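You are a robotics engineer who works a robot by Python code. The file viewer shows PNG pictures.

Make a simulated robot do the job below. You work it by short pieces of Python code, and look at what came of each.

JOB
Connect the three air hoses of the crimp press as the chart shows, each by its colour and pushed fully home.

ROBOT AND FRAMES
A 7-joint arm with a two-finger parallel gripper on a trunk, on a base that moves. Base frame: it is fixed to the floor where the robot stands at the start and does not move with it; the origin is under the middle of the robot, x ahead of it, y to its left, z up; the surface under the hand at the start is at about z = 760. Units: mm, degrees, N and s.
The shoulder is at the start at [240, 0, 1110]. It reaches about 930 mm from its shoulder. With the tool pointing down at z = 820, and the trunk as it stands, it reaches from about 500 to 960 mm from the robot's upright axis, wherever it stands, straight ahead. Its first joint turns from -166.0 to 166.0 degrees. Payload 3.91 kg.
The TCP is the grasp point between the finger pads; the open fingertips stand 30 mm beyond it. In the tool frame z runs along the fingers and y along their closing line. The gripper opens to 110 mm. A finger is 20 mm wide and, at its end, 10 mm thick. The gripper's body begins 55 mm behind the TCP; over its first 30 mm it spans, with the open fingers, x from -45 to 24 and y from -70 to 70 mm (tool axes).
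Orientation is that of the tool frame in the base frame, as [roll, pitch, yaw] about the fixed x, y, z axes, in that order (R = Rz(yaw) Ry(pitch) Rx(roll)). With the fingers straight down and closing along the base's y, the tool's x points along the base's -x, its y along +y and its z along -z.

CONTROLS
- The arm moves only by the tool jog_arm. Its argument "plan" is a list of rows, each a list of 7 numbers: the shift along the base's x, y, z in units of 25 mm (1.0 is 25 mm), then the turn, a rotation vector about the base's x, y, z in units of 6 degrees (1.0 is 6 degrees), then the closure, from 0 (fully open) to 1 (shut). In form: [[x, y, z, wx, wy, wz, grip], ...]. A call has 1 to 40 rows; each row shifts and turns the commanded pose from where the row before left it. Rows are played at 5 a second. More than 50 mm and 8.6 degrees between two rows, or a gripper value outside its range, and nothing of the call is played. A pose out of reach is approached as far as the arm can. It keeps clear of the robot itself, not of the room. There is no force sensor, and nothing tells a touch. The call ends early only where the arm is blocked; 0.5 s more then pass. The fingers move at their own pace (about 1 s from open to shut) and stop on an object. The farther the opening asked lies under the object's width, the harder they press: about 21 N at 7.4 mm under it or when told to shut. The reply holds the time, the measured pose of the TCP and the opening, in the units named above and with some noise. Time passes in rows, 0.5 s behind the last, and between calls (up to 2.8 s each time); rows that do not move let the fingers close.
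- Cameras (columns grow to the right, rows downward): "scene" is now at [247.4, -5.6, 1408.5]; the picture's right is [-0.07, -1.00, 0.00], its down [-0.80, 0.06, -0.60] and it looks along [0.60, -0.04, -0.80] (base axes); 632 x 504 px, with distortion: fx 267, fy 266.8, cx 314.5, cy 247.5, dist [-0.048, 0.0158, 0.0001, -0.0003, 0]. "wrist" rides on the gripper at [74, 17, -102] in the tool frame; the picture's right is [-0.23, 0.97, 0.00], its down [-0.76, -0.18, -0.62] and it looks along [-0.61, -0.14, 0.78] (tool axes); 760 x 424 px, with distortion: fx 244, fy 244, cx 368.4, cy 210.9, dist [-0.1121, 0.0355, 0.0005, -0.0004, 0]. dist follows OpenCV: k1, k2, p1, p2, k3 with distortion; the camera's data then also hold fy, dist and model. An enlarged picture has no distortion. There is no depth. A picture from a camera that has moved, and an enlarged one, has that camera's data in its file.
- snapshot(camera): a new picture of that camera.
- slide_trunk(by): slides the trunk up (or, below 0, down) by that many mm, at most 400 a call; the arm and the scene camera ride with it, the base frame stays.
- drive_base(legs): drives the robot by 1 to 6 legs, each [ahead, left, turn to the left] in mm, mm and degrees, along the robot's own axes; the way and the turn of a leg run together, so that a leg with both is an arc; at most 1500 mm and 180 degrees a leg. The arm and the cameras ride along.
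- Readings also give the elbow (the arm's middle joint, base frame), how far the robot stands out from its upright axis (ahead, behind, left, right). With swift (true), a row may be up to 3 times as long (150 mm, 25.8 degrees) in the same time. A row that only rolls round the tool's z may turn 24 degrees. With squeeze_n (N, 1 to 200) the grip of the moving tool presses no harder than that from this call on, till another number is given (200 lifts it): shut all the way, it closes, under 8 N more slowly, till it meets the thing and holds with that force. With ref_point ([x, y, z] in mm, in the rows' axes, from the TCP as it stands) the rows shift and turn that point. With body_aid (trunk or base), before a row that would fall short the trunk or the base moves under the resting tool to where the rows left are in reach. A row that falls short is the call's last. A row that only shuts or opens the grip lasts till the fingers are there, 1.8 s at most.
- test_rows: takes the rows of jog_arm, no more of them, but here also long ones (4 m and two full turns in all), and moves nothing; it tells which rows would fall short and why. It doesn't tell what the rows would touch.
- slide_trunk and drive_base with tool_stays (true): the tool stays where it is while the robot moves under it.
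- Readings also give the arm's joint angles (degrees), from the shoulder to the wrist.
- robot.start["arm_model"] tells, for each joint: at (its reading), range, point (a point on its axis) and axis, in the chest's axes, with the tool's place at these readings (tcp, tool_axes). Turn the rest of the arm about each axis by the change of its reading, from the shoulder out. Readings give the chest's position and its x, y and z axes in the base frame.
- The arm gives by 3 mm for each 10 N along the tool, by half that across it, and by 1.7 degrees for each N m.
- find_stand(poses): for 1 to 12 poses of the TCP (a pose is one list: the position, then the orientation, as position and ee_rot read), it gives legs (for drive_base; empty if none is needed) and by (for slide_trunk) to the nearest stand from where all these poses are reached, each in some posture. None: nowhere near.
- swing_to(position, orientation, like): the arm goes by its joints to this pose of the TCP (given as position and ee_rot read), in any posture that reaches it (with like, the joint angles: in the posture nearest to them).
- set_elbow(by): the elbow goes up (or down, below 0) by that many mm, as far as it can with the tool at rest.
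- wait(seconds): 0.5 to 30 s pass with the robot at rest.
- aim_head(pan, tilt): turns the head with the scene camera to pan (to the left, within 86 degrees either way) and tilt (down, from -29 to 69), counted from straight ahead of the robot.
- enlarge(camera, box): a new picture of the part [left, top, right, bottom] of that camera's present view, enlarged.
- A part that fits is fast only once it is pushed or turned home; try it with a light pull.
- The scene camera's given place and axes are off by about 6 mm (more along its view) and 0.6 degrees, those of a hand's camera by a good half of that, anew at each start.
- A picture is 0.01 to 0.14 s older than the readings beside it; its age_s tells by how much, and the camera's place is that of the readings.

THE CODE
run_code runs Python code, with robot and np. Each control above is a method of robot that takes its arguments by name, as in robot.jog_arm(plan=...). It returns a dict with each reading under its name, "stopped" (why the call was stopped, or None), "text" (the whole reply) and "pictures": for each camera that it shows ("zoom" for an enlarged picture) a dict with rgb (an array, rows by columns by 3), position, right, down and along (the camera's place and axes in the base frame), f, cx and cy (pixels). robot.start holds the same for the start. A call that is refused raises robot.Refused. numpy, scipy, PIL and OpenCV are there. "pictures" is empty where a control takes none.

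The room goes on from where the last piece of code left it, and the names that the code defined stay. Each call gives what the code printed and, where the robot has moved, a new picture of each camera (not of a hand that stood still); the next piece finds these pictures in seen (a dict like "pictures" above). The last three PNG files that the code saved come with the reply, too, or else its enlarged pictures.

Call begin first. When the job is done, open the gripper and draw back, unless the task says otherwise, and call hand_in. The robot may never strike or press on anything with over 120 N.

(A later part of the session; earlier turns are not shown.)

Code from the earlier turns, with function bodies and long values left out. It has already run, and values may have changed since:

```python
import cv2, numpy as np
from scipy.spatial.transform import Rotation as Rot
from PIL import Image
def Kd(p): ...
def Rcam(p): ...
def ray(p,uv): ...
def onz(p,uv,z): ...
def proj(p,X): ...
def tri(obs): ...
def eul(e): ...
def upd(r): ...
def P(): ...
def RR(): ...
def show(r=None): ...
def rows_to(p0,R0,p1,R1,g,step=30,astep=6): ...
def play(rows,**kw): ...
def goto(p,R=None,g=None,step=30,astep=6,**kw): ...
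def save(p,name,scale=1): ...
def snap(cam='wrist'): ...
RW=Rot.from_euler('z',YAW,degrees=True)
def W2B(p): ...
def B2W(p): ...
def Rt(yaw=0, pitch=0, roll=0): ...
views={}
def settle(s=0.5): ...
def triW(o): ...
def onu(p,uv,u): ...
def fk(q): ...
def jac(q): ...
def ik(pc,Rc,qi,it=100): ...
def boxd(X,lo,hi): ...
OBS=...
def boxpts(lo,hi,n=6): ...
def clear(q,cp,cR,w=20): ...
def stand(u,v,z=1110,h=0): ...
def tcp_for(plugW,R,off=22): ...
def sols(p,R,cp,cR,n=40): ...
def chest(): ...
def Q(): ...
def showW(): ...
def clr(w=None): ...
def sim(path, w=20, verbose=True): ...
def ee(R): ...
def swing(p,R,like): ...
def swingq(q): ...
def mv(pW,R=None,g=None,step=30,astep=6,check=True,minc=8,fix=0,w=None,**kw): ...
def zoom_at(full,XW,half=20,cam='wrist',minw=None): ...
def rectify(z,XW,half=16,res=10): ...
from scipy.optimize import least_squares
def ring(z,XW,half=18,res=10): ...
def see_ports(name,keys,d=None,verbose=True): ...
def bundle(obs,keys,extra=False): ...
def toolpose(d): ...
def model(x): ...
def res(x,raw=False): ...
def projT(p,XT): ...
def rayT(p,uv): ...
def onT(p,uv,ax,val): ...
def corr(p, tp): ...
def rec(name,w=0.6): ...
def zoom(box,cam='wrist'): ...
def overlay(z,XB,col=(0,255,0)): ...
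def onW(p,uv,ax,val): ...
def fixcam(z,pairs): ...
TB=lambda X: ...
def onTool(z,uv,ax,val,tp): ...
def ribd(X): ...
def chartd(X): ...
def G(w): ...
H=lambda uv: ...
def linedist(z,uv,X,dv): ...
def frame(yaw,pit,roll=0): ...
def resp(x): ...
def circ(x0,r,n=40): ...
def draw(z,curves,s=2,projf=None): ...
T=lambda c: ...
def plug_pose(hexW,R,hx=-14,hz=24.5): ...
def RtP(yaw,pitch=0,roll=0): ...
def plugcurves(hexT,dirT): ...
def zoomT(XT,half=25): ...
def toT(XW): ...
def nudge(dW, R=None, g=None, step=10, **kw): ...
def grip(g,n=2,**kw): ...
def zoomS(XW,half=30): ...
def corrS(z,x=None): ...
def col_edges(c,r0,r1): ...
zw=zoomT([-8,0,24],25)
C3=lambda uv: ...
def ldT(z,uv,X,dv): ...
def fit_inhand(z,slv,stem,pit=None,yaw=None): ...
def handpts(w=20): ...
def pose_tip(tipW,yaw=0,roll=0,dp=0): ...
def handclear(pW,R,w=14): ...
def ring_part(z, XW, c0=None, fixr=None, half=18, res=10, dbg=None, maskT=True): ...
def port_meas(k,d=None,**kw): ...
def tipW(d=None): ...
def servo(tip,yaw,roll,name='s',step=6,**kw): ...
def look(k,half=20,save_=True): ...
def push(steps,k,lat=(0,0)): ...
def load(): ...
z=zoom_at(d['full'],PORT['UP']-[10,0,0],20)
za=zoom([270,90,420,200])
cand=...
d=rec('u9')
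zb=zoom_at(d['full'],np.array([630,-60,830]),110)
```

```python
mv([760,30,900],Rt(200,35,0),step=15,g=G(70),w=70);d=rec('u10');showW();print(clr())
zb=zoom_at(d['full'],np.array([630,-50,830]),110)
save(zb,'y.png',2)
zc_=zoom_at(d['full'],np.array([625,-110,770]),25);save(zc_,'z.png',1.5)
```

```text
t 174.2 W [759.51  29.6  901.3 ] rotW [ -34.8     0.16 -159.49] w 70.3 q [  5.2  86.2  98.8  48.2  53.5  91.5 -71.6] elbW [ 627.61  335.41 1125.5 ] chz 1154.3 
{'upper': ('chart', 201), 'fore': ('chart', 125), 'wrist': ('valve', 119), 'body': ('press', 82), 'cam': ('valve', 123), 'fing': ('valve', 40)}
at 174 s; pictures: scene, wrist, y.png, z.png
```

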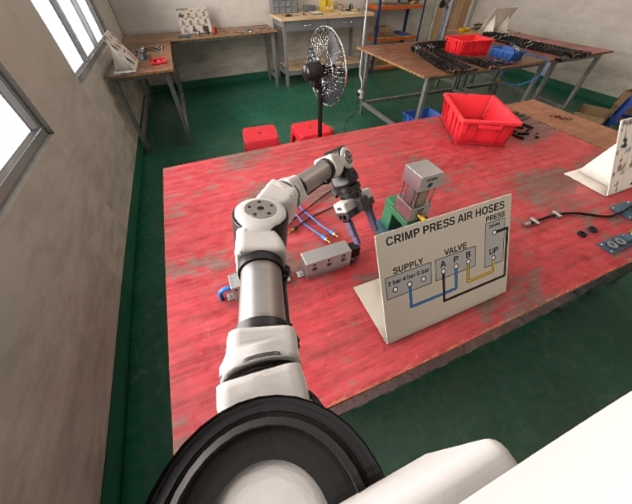

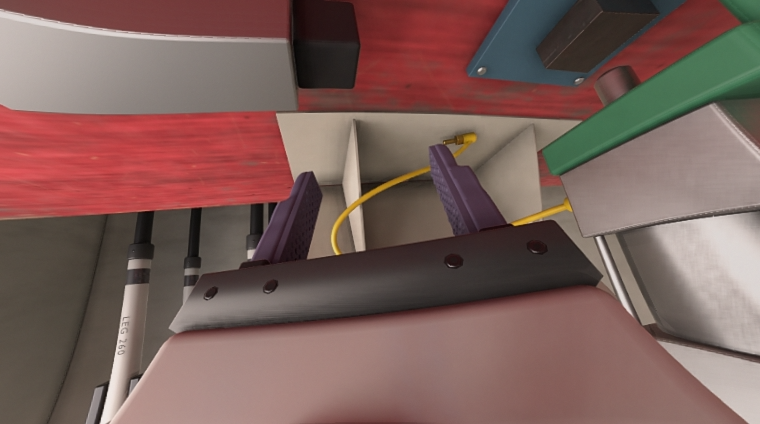

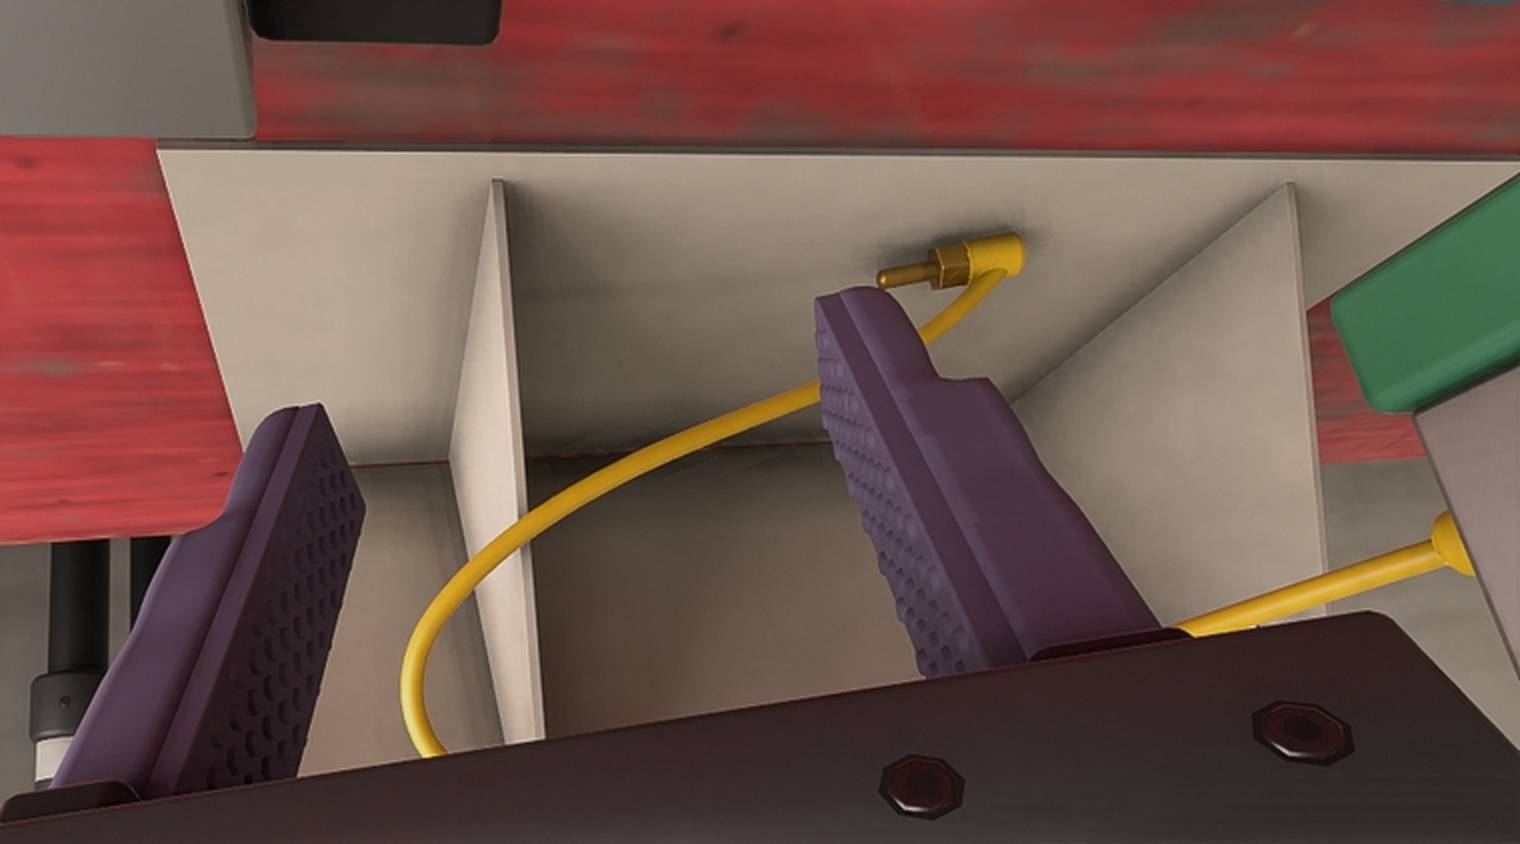

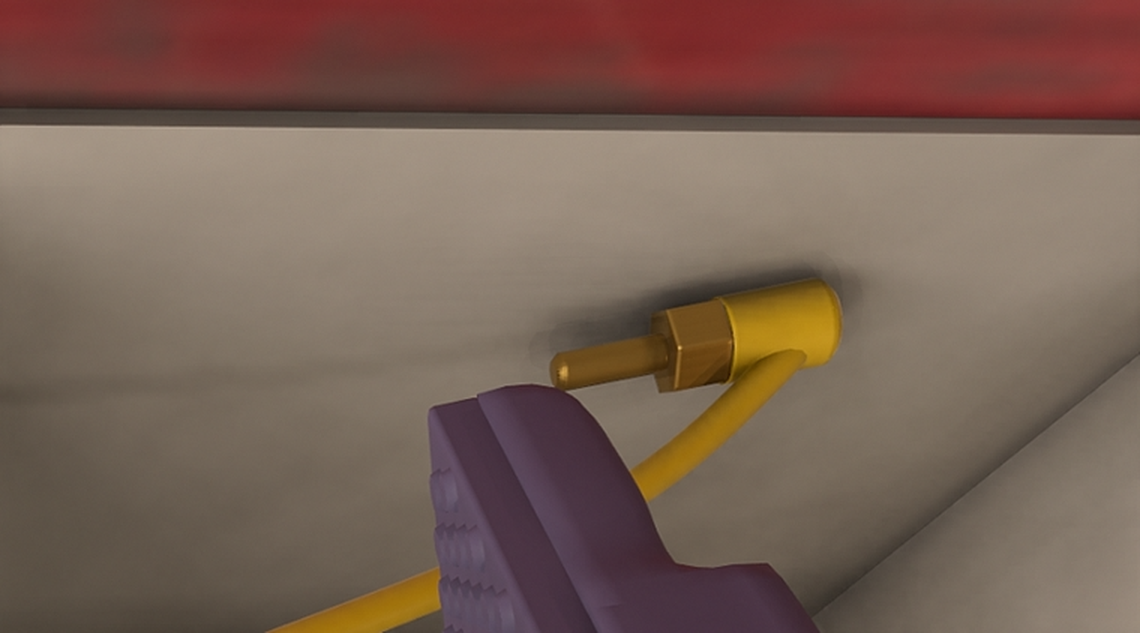

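```python
def dens(pts,n=20):
    pts=np.array(pts,float);return np.vstack([np.linspace(a,b,n,endpoint=False) for a,b in zip(pts[:-1],pts[1:])]+[pts[-1:]])
A_=dens([(452,190),(466,165),(455,135),(420,112),(370,102),(320,104),(270,120),(232,150),(217,190),(220,240),(245,305),(287,398)],10)
hose=[]
for uv in [(995,275),(930,333),(815,392),(700,437),(600,482),(525,532),(465,580),(425,635),(412,690),(430,750),(1190,628)]:
    best=min((tri([(zb,H(uv)),(za,tuple(a))])+(a,) for a in A_),key=lambda t:t[1][0]+t[1][1]);hose.append(B2W(best[0]));print(uv,B2W(best[0]),best[1],best[2])
print(onW(zb,H((880,279)),2,770),onW(zb,H((1020,252)),2,770))
print('foot corner',onW(zb,H((158,151)),2,763),'rib',onW(zb,H((497,180)),2,763),onW(zb,H((1290,183)),2,763))
```

```text
(995, 275) [ 616.99 -155.54  770.84] [0.2, 0.2] [459.  177.5]
(930, 333) [ 587.32 -147.64  774.13] [0.3, 0.3] [430.5 118.9]
(815, 392) [630.93 -75.95 817.95] [0.0, 0.0] [452. 190.]
(700, 437) [616.46 -44.78 823.39] [0.1, 0.1] [451.5 132.7]
(600, 482) [634.33  -8.29 843.55] [0.3, 0.3] [466. 165.]
(525, 532) [629.03  12.4  853.9 ] [0.0, 0.0] [456.1 138. ]
(465, 580) [642.97  30.82 870.21] [0.0, 0.0] [456.2 182.5]
(425, 635) [622.81  40.28 877.5 ] [0.2, 0.2] [410. 110.]
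(412, 690) [617.31  44.36 890.49] [0.2, 0.2] [360.  102.4]
(430, 750) [612.45  40.93 905.47] [0.2, 0.2] [295. 112.]
(1190, 628) [ 648.91 -155.64  899.78] [0.0, 0.0] [266.  351.5]
[ 614.35 -116.09  770.  ] [ 627.91 -157.9   770.  ]
foot corner [662.71  95.41 763.  ] rib [652.66  12.09 763.  ] [ 652.17 -239.07  763.  ]
at 174 s; pictures: none, as the robot has not moved
```

```python
from scipy import ndimage as ndi
from scipy.interpolate import CubicSpline
def cmask(rgb,col):
    h=cv2.cvtColor(rgb,cv2.COLOR_RGB2HSV).astype(int)
    if col=='y': return (h[...,0]>=19)&(h[...,0]<=32)&(h[...,1]>130)&(h[...,2]>70)
    if col=='b': return (h[...,0]>=98)&(h[...,0]<=116)&(h[...,1]>100)&(h[...,2]>80)
def ridge(mask):
    dt=ndi.distance_transform_edt(mask);mx=(dt>=ndi.maximum_filter(dt,3)-0.3)&(dt>0.9)
    return np.argwhere(mx)[:,::-1].astype(float)
VW=[za,zb,views['u9']['full'],views['u7']['full']]
PT=[ridge(cmask(v['rgb'],'y')) for v in VW];PT=[p[::max(1,len(p)//120)] for p in PT]
from scipy.spatial import cKDTree
c0=np.array([[720,-160,902],[670,-135,902],[630,-80,908],[612,-15,912],[612,38,905],[622,40,875],[629,12,854],[630,-45,825],[622,-110,793],[627,-158,771]],float)
def curve(c,n=400):
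    s=np.r_[0,np.cumsum(np.linalg.norm(np.diff(c,axis=0),axis=1))];return CubicSpline(s,c)(np.linspace(0,s[-1],n))
def rs_(x):
    c=x.reshape(-1,3);X=W2B(curve(c));out=[]
    for v,p in zip(VW,PT):
        uv=proj(v,X);dd,ii=cKDTree(uv).query(p);out.append(dd*np.linalg.norm(X[ii]-v['position'],axis=1)/v['f'])
    return np.r_[np.concatenate(out),(c-c0).ravel()/20,(c[0]-c0[0])*2,(c[-1]-c0[-1])]
f=least_squares(rs_,c0.ravel(),loss='cauchy',f_scale=1.5,diff_step=1e-4);cH=f.x.reshape(-1,3);print(cH);HC=curve(cH);print('len',np.linalg.norm(np.diff(HC,axis=0),axis=1).sum())
Image.fromarray(np.vstack([np.hstack([draw(v,[W2B(HC)],1) for v in VW[:2]]),np.hstack([draw(v,[W2B(HC)],1) for v in VW[2:]])])).save('x.png')
```

```text
[[ 723.77 -159.27  902.15]
 [ 671.82 -134.24  905.67]
 [ 629.93  -81.9   914.34]
 [ 609.03  -12.25  919.61]
 [ 612.67   41.81  903.14]
 [ 621.95   40.01  877.46]
 [ 631.33   13.84  854.6 ]
 [ 630.21  -47.84  827.  ]
 [ 625.15 -114.06  800.7 ]
 [ 629.57 -153.78  766.11]]
len 517.1940255643905
at 174 s; pictures: x.png
```

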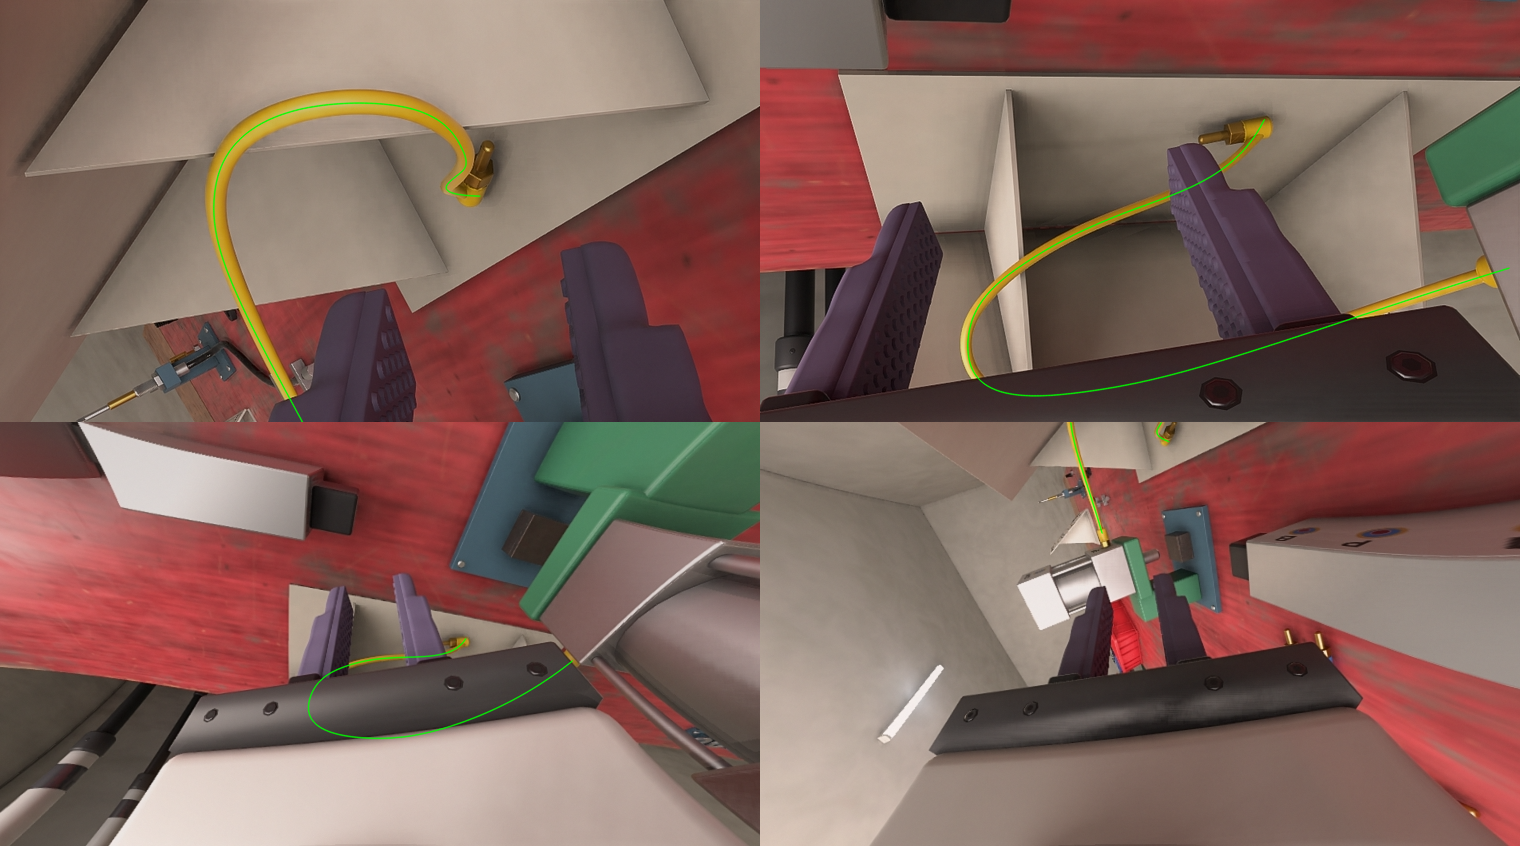

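```python
def hand_min(pW,R,w,extra=None):
    parts=handpts(w);X=np.vstack([parts['body'],parts['cam']]);Xf=parts['fing']
    T=lambda A:B2W(W2B(pW)+R.apply(A))
    X=T(X);Xf=T(Xf);Xw=T(np.linspace([0,0,-120],[0,0,-215],6))
    m=min(min(f(X).min(),f(Xw).min()-52) for f in OBS.values());mf=min(f(Xf).min() for f in OBS.values())
    e=99 if extra is None else min(extra.query(X)[0].min(),extra.query(Xf)[0].min())-3
    return m,mf,e
leg1=cKDTree(HC[:215])
res_=[]
for i in [300,325,350]:
    X=HC[i];t=HC[i+3]-HC[i-3];t/=np.linalg.norm(t)
    print(i,X,t,'to plug',(399-i)*1.3)
    for az in range(-20,91,10):
        for el in range(20,81,10):
            zt=-np.array([np.cos(np.radians(el))*np.cos(np.radians(az)),np.cos(np.radians(el))*np.sin(np.radians(az)),np.sin(np.radians(el))])
            if abs(zt@t)>0.8: continue
            y=np.cross(zt,t);y/=np.linalg.norm(y)
            for sg in (1,-1):
                yy=y*sg;xx=np.cross(yy,zt);R=RW*Rot.from_matrix(np.stack([xx,yy,zt],1));pW=X-zt*22
                m=hand_min(pW,R,24,leg1);res_.append((min(m[0],m[1]+10,m[2]+15),i,az,el,int(np.sign(xx@t)),np.round(m),pW,R))
cp,cR=chest()
for sg in (1,-1):
  for i in [300,325,350]:
    for r_ in sorted([r for r in res_ if r[4]==sg and r[1]==i],key=lambda r:-r[0])[:3]:
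        ss=[q for q in sols(W2B(r_[6]),r_[7],cp,cR,10) if q[2]>40]
        print(r_[1:6],[(int(q[2]),int(q[4]),int(q[5]),int(q[6])) for q in ss][:4])
```

```text
300 [630.45 -45.68 827.79] [-0.1  -0.93 -0.34] to plug 128.70000000000002
325 [627.34 -75.99 817.09] [-0.09 -0.94 -0.34] to plug 96.2
350 [ 625.34 -105.47  805.1 ] [-0.03 -0.9  -0.43] to plug 63.7
(300, 30, 40, 1, array([14., 34., 11.])) []
(300, 0, 60, 1, array([12., 39.,  1.])) [(58, 102, 108, 11), (97, -115, -88, -165)]
(300, 20, 40, 1, array([12., 35., 20.])) [(69, 74, 97, 7), (88, 55, 88, 11), (106, 37, 81, 17)]
(325, 40, 40, 1, array([14., 30.,  1.])) [(123, -164, -55, -152), (70, 78, 80, 2), (93, 55, 67, 8), (99, 48, 64, 11)]
(325, 20, 60, 1, array([26., 35., -2.])) [(113, 46, 68, 18), (102, 59, 74, 13)]
(325, 10, 60, 1, array([13., 35., -2.])) [(51, 107, 105, 12), (88, 73, 87, 12), (111, -131, -76, -161)]
(350, 40, 60, 1, array([22., 23., -2.])) [(110, 54, 57, 8)]
(350, 30, 60, 1, array([21., 23., -2.])) [(119, 40, 60, 14), (122, 36, 59, 15), (50, 109, 96, 4)]
(350, 50, 60, 1, array([16., 23., -2.])) [(123, 40, 43, 14)]
(300, 10, 40, -1, array([27., 36., 20.])) [(128, -164, -88, 28), (147, -2, 87, -144)]
(300, 10, 50, -1, array([35., 38., 11.])) [(126, 25, 78, -153)]
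(300, 20, 50, -1, array([25., 38., 10.])) []
(325, 20, 40, -1, array([30., 32.,  9.])) [(63, -101, -97, 9), (61, -99, -98, 9), (81, -118, -90, 12)]
(325, 20, 30, -1, array([24., 30., 17.])) [(122, 11, 91, -155), (102, 31, 93, -161)]
(325, 30, 40, -1, array([24., 31.,  8.])) [(126, 12, 67, -152), (147, -12, 67, -140), (133, 4, 66, -148)]
(350, 40, 30, -1, array([19., 18., 11.])) [(147, 155, -64, 28), (77, -120, -75, -5), (125, 2, 62, -163), (110, 21, 64, -172)]
(350, 50, 60, -1, array([15., 23., -2.])) [(141, 11, 38, -148), (138, -164, -38, 28)]
(350, 40, 40, -1, array([19., 19., -2.])) [(70, -102, -78, -4), (147, -17, 57, -146), (147, -17, 57, -146), (141, -9, 56, -149)]
at 174 s; pictures: none, as the robot has not moved
```

```python
mv([790,120,960],Rt(200,20,0),step=25,g=G(26));mv([780,300,1000],Rt(180,0,0),step=30);showW()
q=Q();seq=[]
for q5,q6,q7 in [(q[4],45,q[6]),(q[4],14,q[6]),(q[4]-180,-14,q[6]+180),(q[4]-180,-45,q[6]+180),(q[4]-180,-q[5],q[6]+180)]:
    qq=q.copy();qq[4:]=[q5,q6,q7];seq.append(qq)
cp,cR=chest();qq=q
for q_ in seq:
    print(q_,B2W(cR@fk(q_)[0]+cp),min(min(v[1] for v in clear(qq+(q_-qq)*s,cp,cR,30).values()) for s in np.linspace(0,1,6)));qq=q_
for q_ in seq:
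    if not swingq(q_): break
```

```text
t 177.5 W [ 782.64  301.38 1001.  ] rotW [  -0.2    0.3 -179.9] w 26.1 q [-38.2 107.4  97.3  99.2  73.4  80.2 -58.7] elbW [ 567.59  587.12 1258.5 ] chz 1154.3 
[-38.2 107.4  97.3  99.2  73.4  45.  -58.7] [ 844.16  199.83 1039.94] 139
[-38.2 107.4  97.3  99.2  73.4  14.  -58.7] [ 880.66  141.05 1124.89] 175
[ -38.2  107.4   97.3   99.2 -106.6  -14.   121.3] [ 880.65  141.03 1124.96] 230
[ -38.2  107.4   97.3   99.2 -106.6  -45.   121.3] [ 844.14  199.81 1040.01] 175
[ -38.2  107.4   97.3   99.2 -106.6  -80.2  121.3] [ 782.39  300.45 1002.25] 139
t 178.9 W [ 844.51  199.93 1039.8 ] rotW [ 19.65  29.6  174.8 ] w 26.1 q [-38.1 106.6  96.8  98.9  73.8  46.  -58.4] elbW [ 570.23  591.32 1253.8 ] chz 1154.8 
t 180.2 W [ 880.71  142.13 1124.  ] rotW [ 49.72  51.88 154.93] w 26.1 q [-38.3 107.3  97.2  99.2  73.   14.  -58.2] elbW [ 568.76  590.01 1255.8 ] chz 1155.3 
t 184.7 W [ 881.65  140.86 1126.2 ] rotW [ 49.29  51.88 155.36] w 26.1 q [-38.5 102.7  93.4  98.9 -99.7 -18.5 118.1] elbW [ 573.85  592.8  1233.8 ] chz 1156.1 
t 185.9 W [ 844.79  200.02 1042.3 ] rotW [ 20.43  29.96 174.76] w 26.1 q [ -38.4  108.2   97.7   99.5 -107.   -44.3  121.2] elbW [ 567.43  589.27 1260.4 ] chz 1154.6 
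t 187.4 W [ 782.79  300.9  1002.5 ] rotW [  -0.2    0.2 -179.9] w 26.1 q [ -38.1  107.9   97.8   99.1 -107.1  -79.6  121.5] elbW [ 570.59  586.29 1260.3 ] chz 1155.1
at 187 s; pictures: scene, wrist
```

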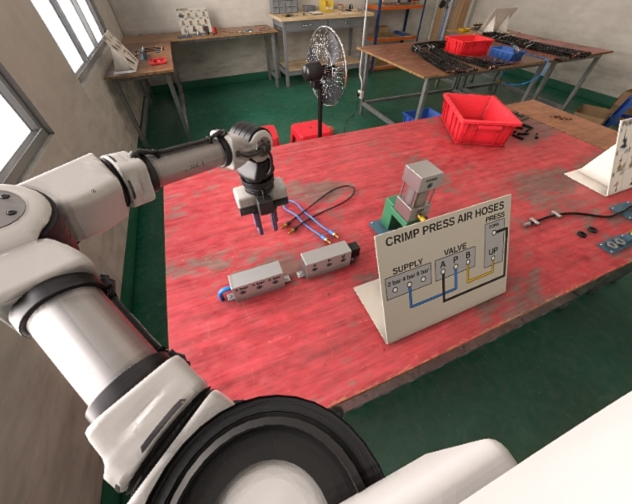

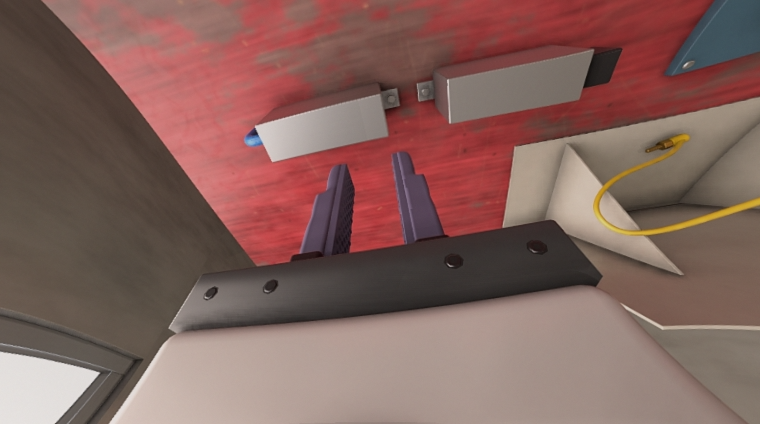

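```python
def hose_grasp(X,t,az,el,sg):
    zt=-np.array([np.cos(np.radians(el))*np.cos(np.radians(az)),np.cos(np.radians(el))*np.sin(np.radians(az)),np.sin(np.radians(el))])
    y=np.cross(zt,t);y/=np.linalg.norm(y);xx=np.cross(y,zt)
    if np.sign(xx@t)!=sg: y=-y;xx=-xx
    return RW*Rot.from_matrix(np.stack([xx,y,zt],1)),zt
i=322;Xg=HC[i];t=HC[i+3]-HC[i-3];t/=np.linalg.norm(t)
Rg,zt=hose_grasp(Xg,t,20,38,-1);pg=Xg-zt*22
print(Xg,pg,hand_min(pg,Rg,28,leg1),Rg.inv().apply(W2B(t)))
path=[([780,150,980],Rt(250,0,0)),([760,0,930],Rg),(pg-zt*60,Rg),(pg,Rg)]
sim([(W2B(p),R) for p,R in path],28)
for p,R in path[:3]: mv(p,R,step=20,g=G(30));showW()
d=rec('hg0');print(clr())
z=zoomT([0,0,60],60);Image.fromarray(draw(z,[W2B(HC),W2B(Xg+np.array([[0,0,-3],[0,0,3]])),np.array([d['tp'][0]+d['tp'][1].apply([0,0,s_]) for s_ in (30,82)])])).save('x.png')
```

```text
[627.68 -72.36 818.38] [643.97 -66.43 831.93] (np.float64(31.737914151243025), np.float64(30.935215252694206), np.float64(11.923863475973919)) [-0.85 -0.    0.52]
sim ok False {'upper': ('chart', 106), 'fore': ('chart', 28), 'wrist': ('press', 36), 'body': ('valve', 32), 'cam': ('valve', 46), 'fing': ('foot', 31)} q [  15.9    77.76  103.78   44.54 -142.59  -84.95   18.55]
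t 190.2 W [781.07 148.9  980.3 ] rotW [  -0.2   -0.  -110.1] w 30.2 q [ -15.5  108.8  105.9   88.1 -110.1  -75.5   42.6] elbW [ 619.13  460.93 1260.2 ] chz 1155.1 
Traceback (most recent call last):
  File "code61", line 12, in <module>
    for p,R in path[:3]: mv(p,R,step=20,g=G(30));showW()
                         ~~^^^^^^^^^^^^^^^^^^^^^
  File "code21", line 8, in mv
    if bad or not ok: raise RuntimeError(f'unsafe {ok} {bad} {q}')
                      ^^^^^^^^^^^^^^^^^^^^^^^^^^^^^^^^^^^^^^^^^^^^
RuntimeError: unsafe False {} [  21.52   83.59  100.48   14.05 -142.61 -109.86   28.84]
at 190 s; pictures: scene, wrist
```

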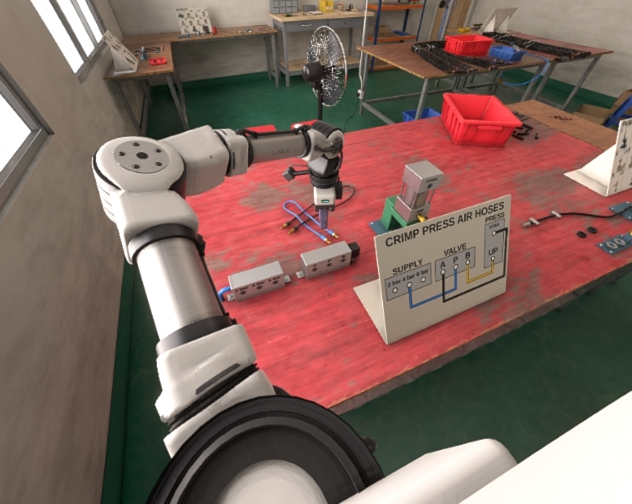

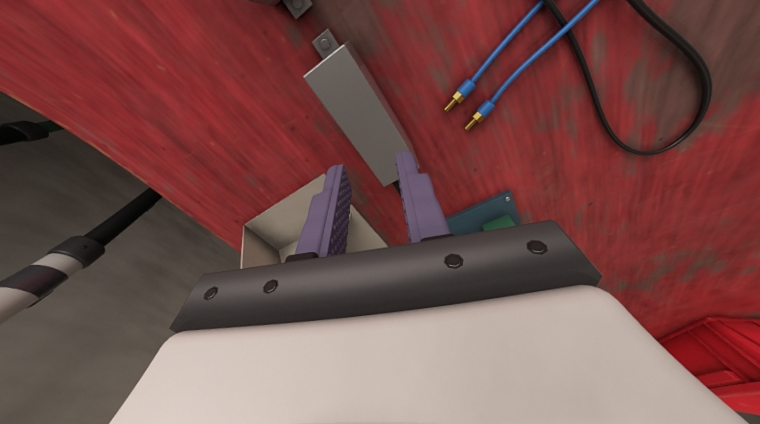

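```python
from scipy.spatial.transform import Slerp
Rh=Slerp([0,1],Rot.concatenate([RR(),Rg]))(0.7)
path=[([720,10,915],Rh),(pg-zt*50,Rg),(pg,Rg)]
sim([(W2B(p),R) for p,R in path],30)
for p,R in path[:2]: mv(p,R,step=15,g=G(30));showW();print(clr())
d=rec('hg0');print(clr())
z=zoomT([0,0,60],60);Image.fromarray(draw(z,[W2B(HC),W2B(Xg+np.array([[0,0,-3],[0,0,3]])),np.array([d['tp'][0]+d['tp'][1].apply([0,0,s_]) for s_ in (30,72)])])).save('x.png')
```

```text
sim ok True {'upper': ('chart', 122), 'fore': ('chart', 27), 'wrist': ('press', 36), 'body': ('valve', 32), 'cam': ('valve', 46), 'fing': ('foot', 30)} q [  15.77   77.55  103.25   44.49 -142.02  -85.18   18.45]
t 193.0 W [717.92   8.99 915.3 ] rotW [ -3.74 -36.74 -83.74] w 30.2 q [   7.4   90.7  105.7   53.  -134.9  -90.6   26.6] elbW [ 629.41  321.29 1148.1 ] chz 1153.9 
{'upper': ('chart', 201), 'fore': ('press', 108), 'wrist': ('press', 94), 'body': ('chart', 71), 'cam': ('valve', 130), 'fing': ('valve', 55)}
t 194.6 W [681.86 -51.74 861.5 ] rotW [  0.64 -51.5  -68.8 ] w 30.2 q [  16.7   79.3  100.7   37.3 -141.1  -91.9   20.3] elbW [ 603.33  267.75 1081.4 ] chz 1153.9 
{'upper': ('chart', 124), 'fore': ('chart', 44), 'wrist': ('press', 50), 'body': ('valve', 34), 'cam': ('valve', 57), 'fing': ('foot', 60)}
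{'upper': ('chart', 126), 'fore': ('chart', 45), 'wrist': ('press', 51), 'body': ('valve', 35), 'cam': ('valve', 58), 'fing': ('rib', 60)}
at 195 s; pictures: scene, wrist, x.png
```

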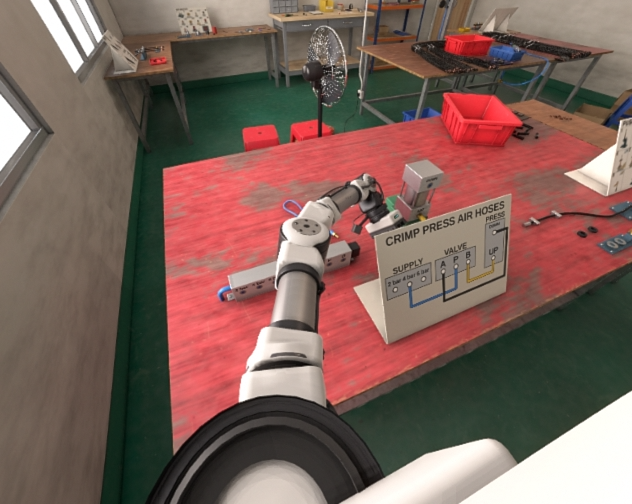

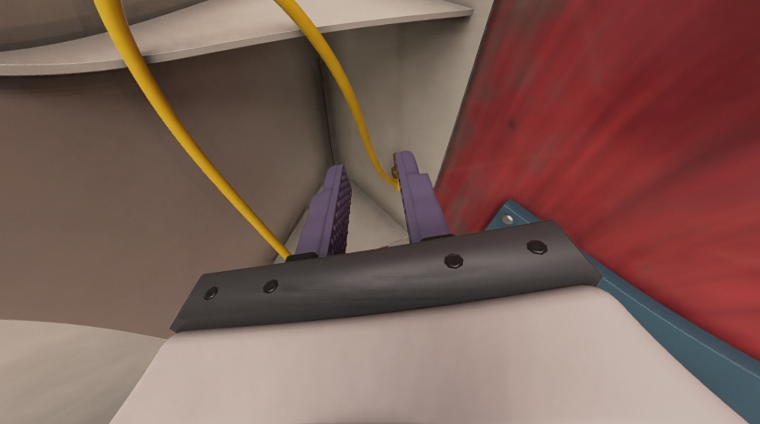

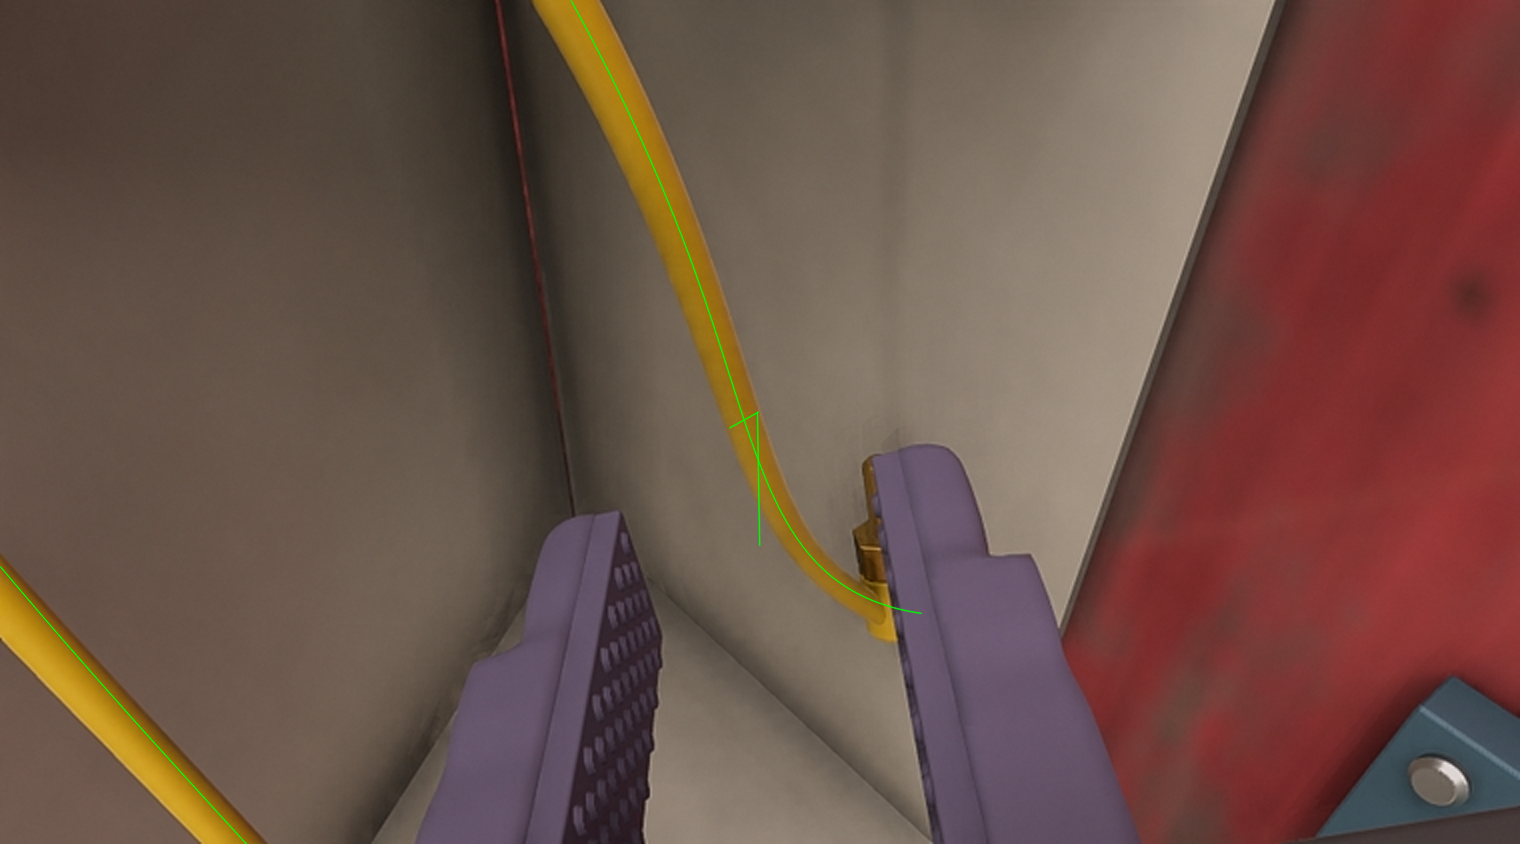

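```python
mv(pg+zt*2,Rg,step=10);showW();print(clr())
grip(1.0,3,squeeze_n=12);settle(1.0);d=rec('hg1');showW()
z=zoomT([0,0,22],40);save(z,'x.png',1.5)
```

```text
t 196.9 W [641.47 -66.28 831.4 ] rotW [  0.49 -52.3  -68.81] w 30.2 q [  15.    76.3  100.3   45.5 -139.   -85.3   17.3] elbW [ 603.2   278.32 1062.2 ] chz 1153.9 
{'upper': ('chart', 130), 'fore': ('chart', 30), 'wrist': ('press', 37), 'body': ('valve', 30), 'cam': ('valve', 45), 'fing': ('foot', 29)}
t 201.0 W [641.72 -66.72 831.5 ] rotW [  0.98 -52.4  -68.82] w 5.3 q [  15.6   76.1  100.    44.5 -139.   -86.1   17.5] elbW [ 604.27  274.98 1060.6 ] chz 1153.9
at 201 s; pictures: scene, wrist, x.png
```

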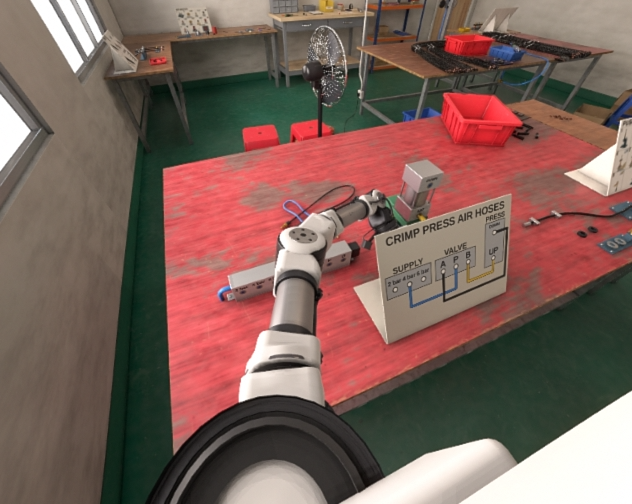

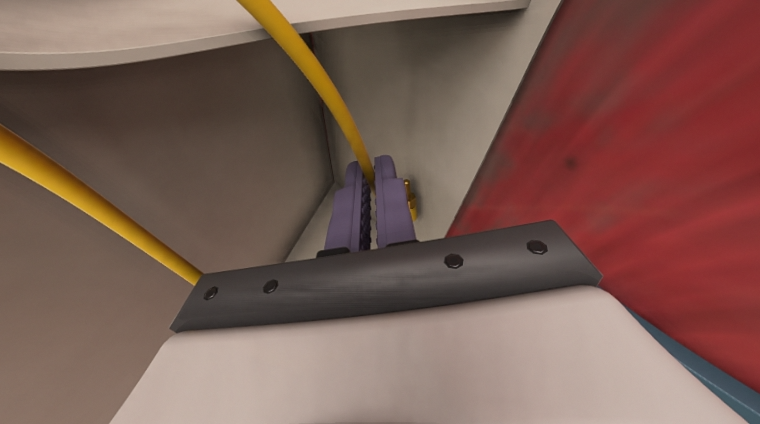

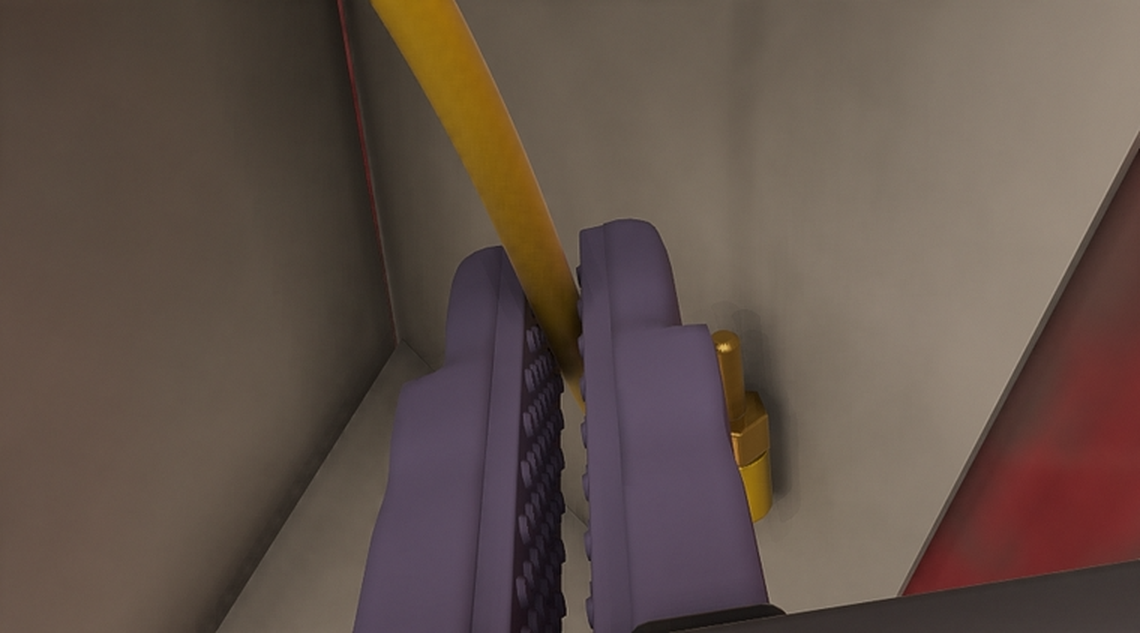

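```python
R2=Rt(-80,0,-15)
Rh=Slerp([0,1],Rot.concatenate([Rg,R2]))(0.4)
path=[([675,-35,862],Rg),([700,20,890],Rh),([705,80,905],R2)]
print(B2W(R2.apply([0,0,1])))
sim([(W2B(p),R) for p,R in path],6)
for p,R in path: mv(p,R,step=10,astep=4);showW()
d=rec('hg2',1.5);print(clr())
zs=zoomS([690,30,830],130);save(zs,'x.png',1.5)
```

```text
[-0.25 -0.04 -0.97]
sim ok True {'upper': ('chart', 139), 'fore': ('chart', 43), 'wrist': ('press', 51), 'body': ('valve', 20), 'cam': ('valve', 48), 'fing': ('rib', 34)} q [  -7.09   99.76  108.62   85.24 -117.31  -74.5     9.55]
t 202.7 W [675.41 -34.59 861.2 ] rotW [  0.97 -51.7  -68.74] w 5.3 q [  11.5   78.7   98.7   45.6 -138.   -90.2   17.4] elbW [ 611.23  298.75 1079.  ] chz 1153.9 
t 204.6 W [700.55  20.22 890.3 ] rotW [ -0.25 -37.3  -73.85] w 5.3 q [   1.9   88.8  103.9   62.4 -132.3  -85.4   15.6] elbW [ 633.46  355.15 1131.3 ] chz 1147.4 
t 206.5 W [703.61  79.39 903.3 ] rotW [  0.1  -15.1  -79.87] w 5.4 q [  -7.1   98.4  108.4   85.2 -116.1  -74.5    9.1] elbW [ 634.11  416.9  1202.8 ] chz 1162.5 
{'upper': ('chart', 304), 'fore': ('chart', 97), 'wrist': ('chart', 59), 'body': ('chart', 34), 'cam': ('chart', 102), 'fing': ('valve', 54)}
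at 208 s; pictures: scene, wrist, x.png
```

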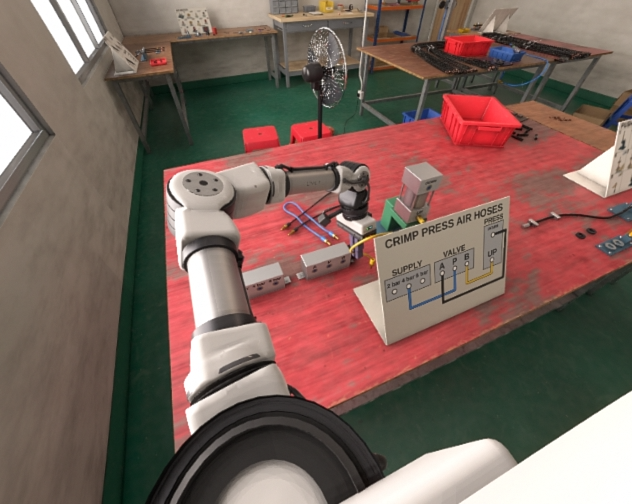

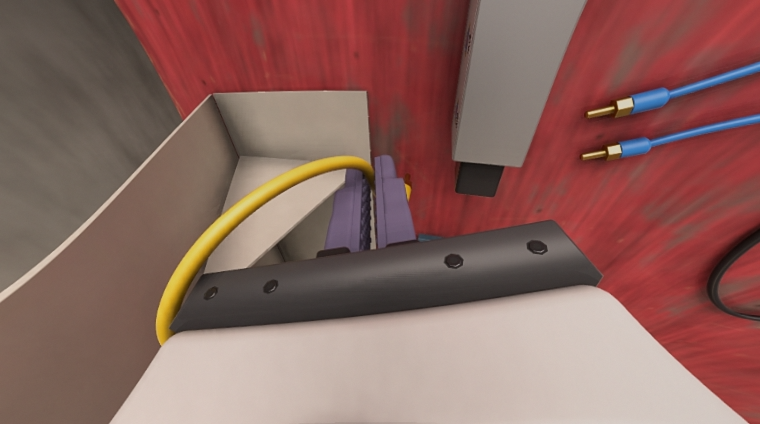

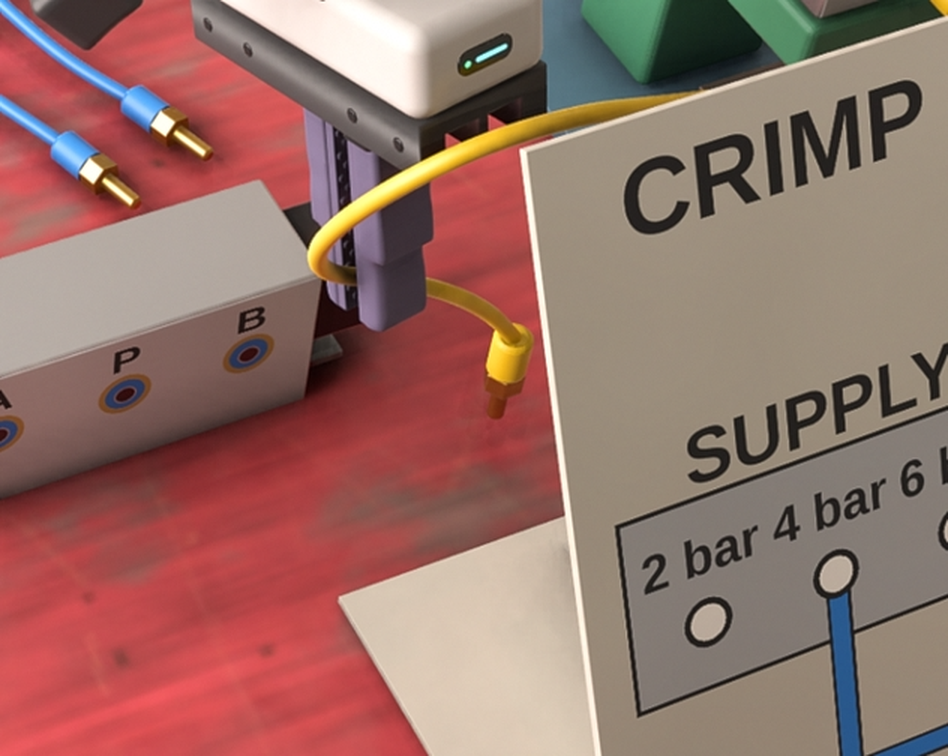

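```python
R3=Rt(-62,18,0)
mv([680,120,885],R3,step=10,astep=4);d=rec('hg3',2.0);showW();print(clr())
zs=corrS(zoomS([700,50,810],70));zw=zoomT([-50,0,70],70)
save(zs,'x.png',1);save(zw,'y.png',1)
```

```text
Traceback (most recent call last):
  File "code65", line 3, in <module>
    mv([680,120,885],R3,step=10,astep=4);d=rec('hg3',2.0);showW();print(clr())
    ~~^^^^^^^^^^^^^^^^^^^^^^^^^^^^^^^^^^
  File "code21", line 8, in mv
    if bad or not ok: raise RuntimeError(f'unsafe {ok} {bad} {q}')
                      ^^^^^^^^^^^^^^^^^^^^^^^^^^^^^^^^^^^^^^^^^^^^
RuntimeError: unsafe True {'body': ('chart', 0)} [-19.3  108.25 116.15 115.06 -85.13 -43.77 -35.21]
at 208 s; pictures: none, as the robot has not moved
```

```python
R3=Rt(-62,12,-8)
for p in ([690,135,878],[685,145,878],[680,150,875]): sim([(W2B([705,130,890]),Rt(-72,6,-12)),(W2B(p),R3)],6)
mv([705,130,890],Rt(-72,6,-12),step=10,astep=4);mv([685,145,878],R3,step=10,astep=4);d=rec('hg3',2.0);showW();print(clr())
zs=corrS(zoomS([700,50,810],70));zw=zoomT([-50,0,70],70)
save(zs,'x.png',1);save(zw,'y.png',1)
```

```text
sim ok True {'upper': ('chart', 333), 'fore': ('chart', 71), 'wrist': ('chart', 48), 'body': ('chart', 28), 'cam': ('chart', 115), 'fing': ('valve', 41)} q [ -21.69  103.26  113.47  108.07 -100.41  -49.93  -18.85]
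sim ok True {'upper': ('chart', 333), 'fore': ('chart', 75), 'wrist': ('chart', 52), 'body': ('chart', 27), 'cam': ('chart', 115), 'fing': ('valve', 41)} q [-23.23 103.73 113.63 109.92 -99.91 -49.46 -19.13]
sim ok True {'upper': ('chart', 333), 'fore': ('chart', 75), 'wrist': ('chart', 54), 'body': ('chart', 29), 'cam': ('chart', 115), 'fing': ('valve', 41)} q [-23.91 103.87 114.08 111.18 -99.13 -48.84 -19.79]
t 213.0 W [684.13 144.98 877.9 ] rotW [-12.22  -7.82 -61.89] w 5.3 q [-24.4 101.8 112.  110.5 -97.5 -51.4 -20.2] elbW [ 611.33  518.29 1221.4 ] chz 1162.5 
{'upper': ('supply', 359), 'fore': ('chart', 75), 'wrist': ('chart', 53), 'body': ('chart', 27), 'cam': ('supply', 135), 'fing': ('valve', 50)}
at 213 s; pictures: scene, wrist, x.png, y.png
```

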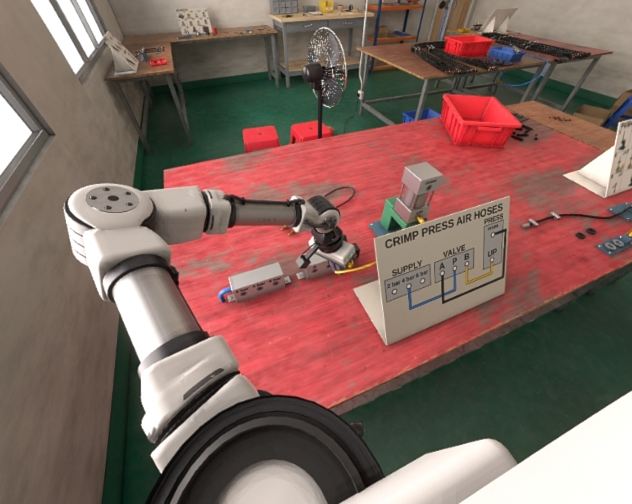

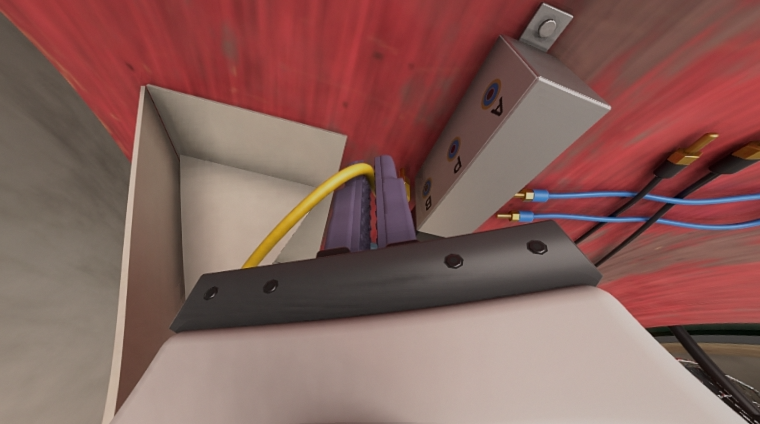

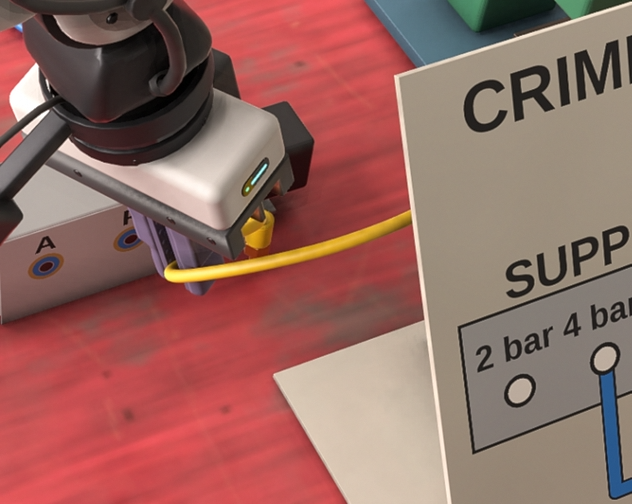

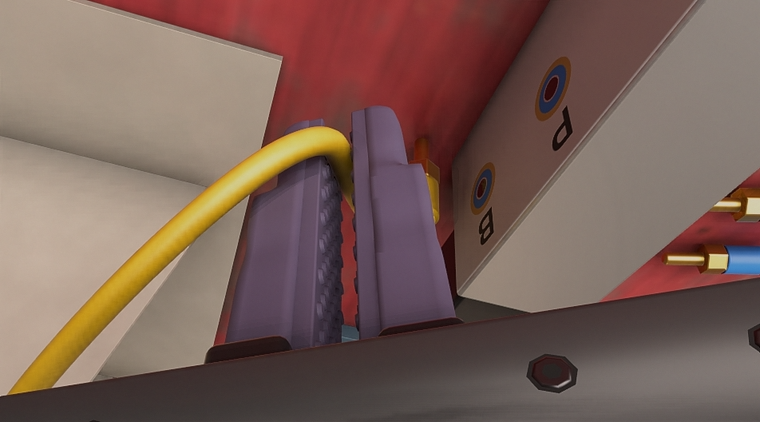

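```python
print(triW([(zs,(260,228)),(zw,(426,200))]),onW(zw,(421,139),2,761),onW(zw,(421,139),2,775),triW([(zs,(247,256)),(zw,(421,150))]))
```

```text
(array([732.21,  70.95, 791.55]), [0.4, 0.4]) [728.74  74.74 761.  ] [724.13  86.47 775.  ] (array([727.34,  79.64, 774.68]), [1.1, 1.1])
at 213 s; pictures: none, as the robot has not moved
```

```python
R4=Rt(-76,0,-10)
mv([700,135,903],Rt(-70,5,-10),step=8,astep=3);mv([712,85,905],R4,step=8,astep=3);d=rec('hg4',2.5);showW();print(clr())
zs=corrS(zoomS([715,10,810],70));zw=zoomT([-50,0,70],70)
save(zs,'x.png',1);save(zw,'y.png',1)
```

```text
t 218.7 W [712.72  85.36 904.8 ] rotW [  0.   -9.8 -75.8] w 5.3 q [  -8.8   98.8  107.4   88.3 -110.   -73.2    1.9] elbW [ 634.12  423.42 1206.4 ] chz 1162.5 
{'upper': ('chart', 314), 'fore': ('chart', 94), 'wrist': ('chart', 57), 'body': ('chart', 32), 'cam': ('chart', 99), 'fing': ('valve', 49)}
at 219 s; pictures: scene, wrist, x.png, y.png
```

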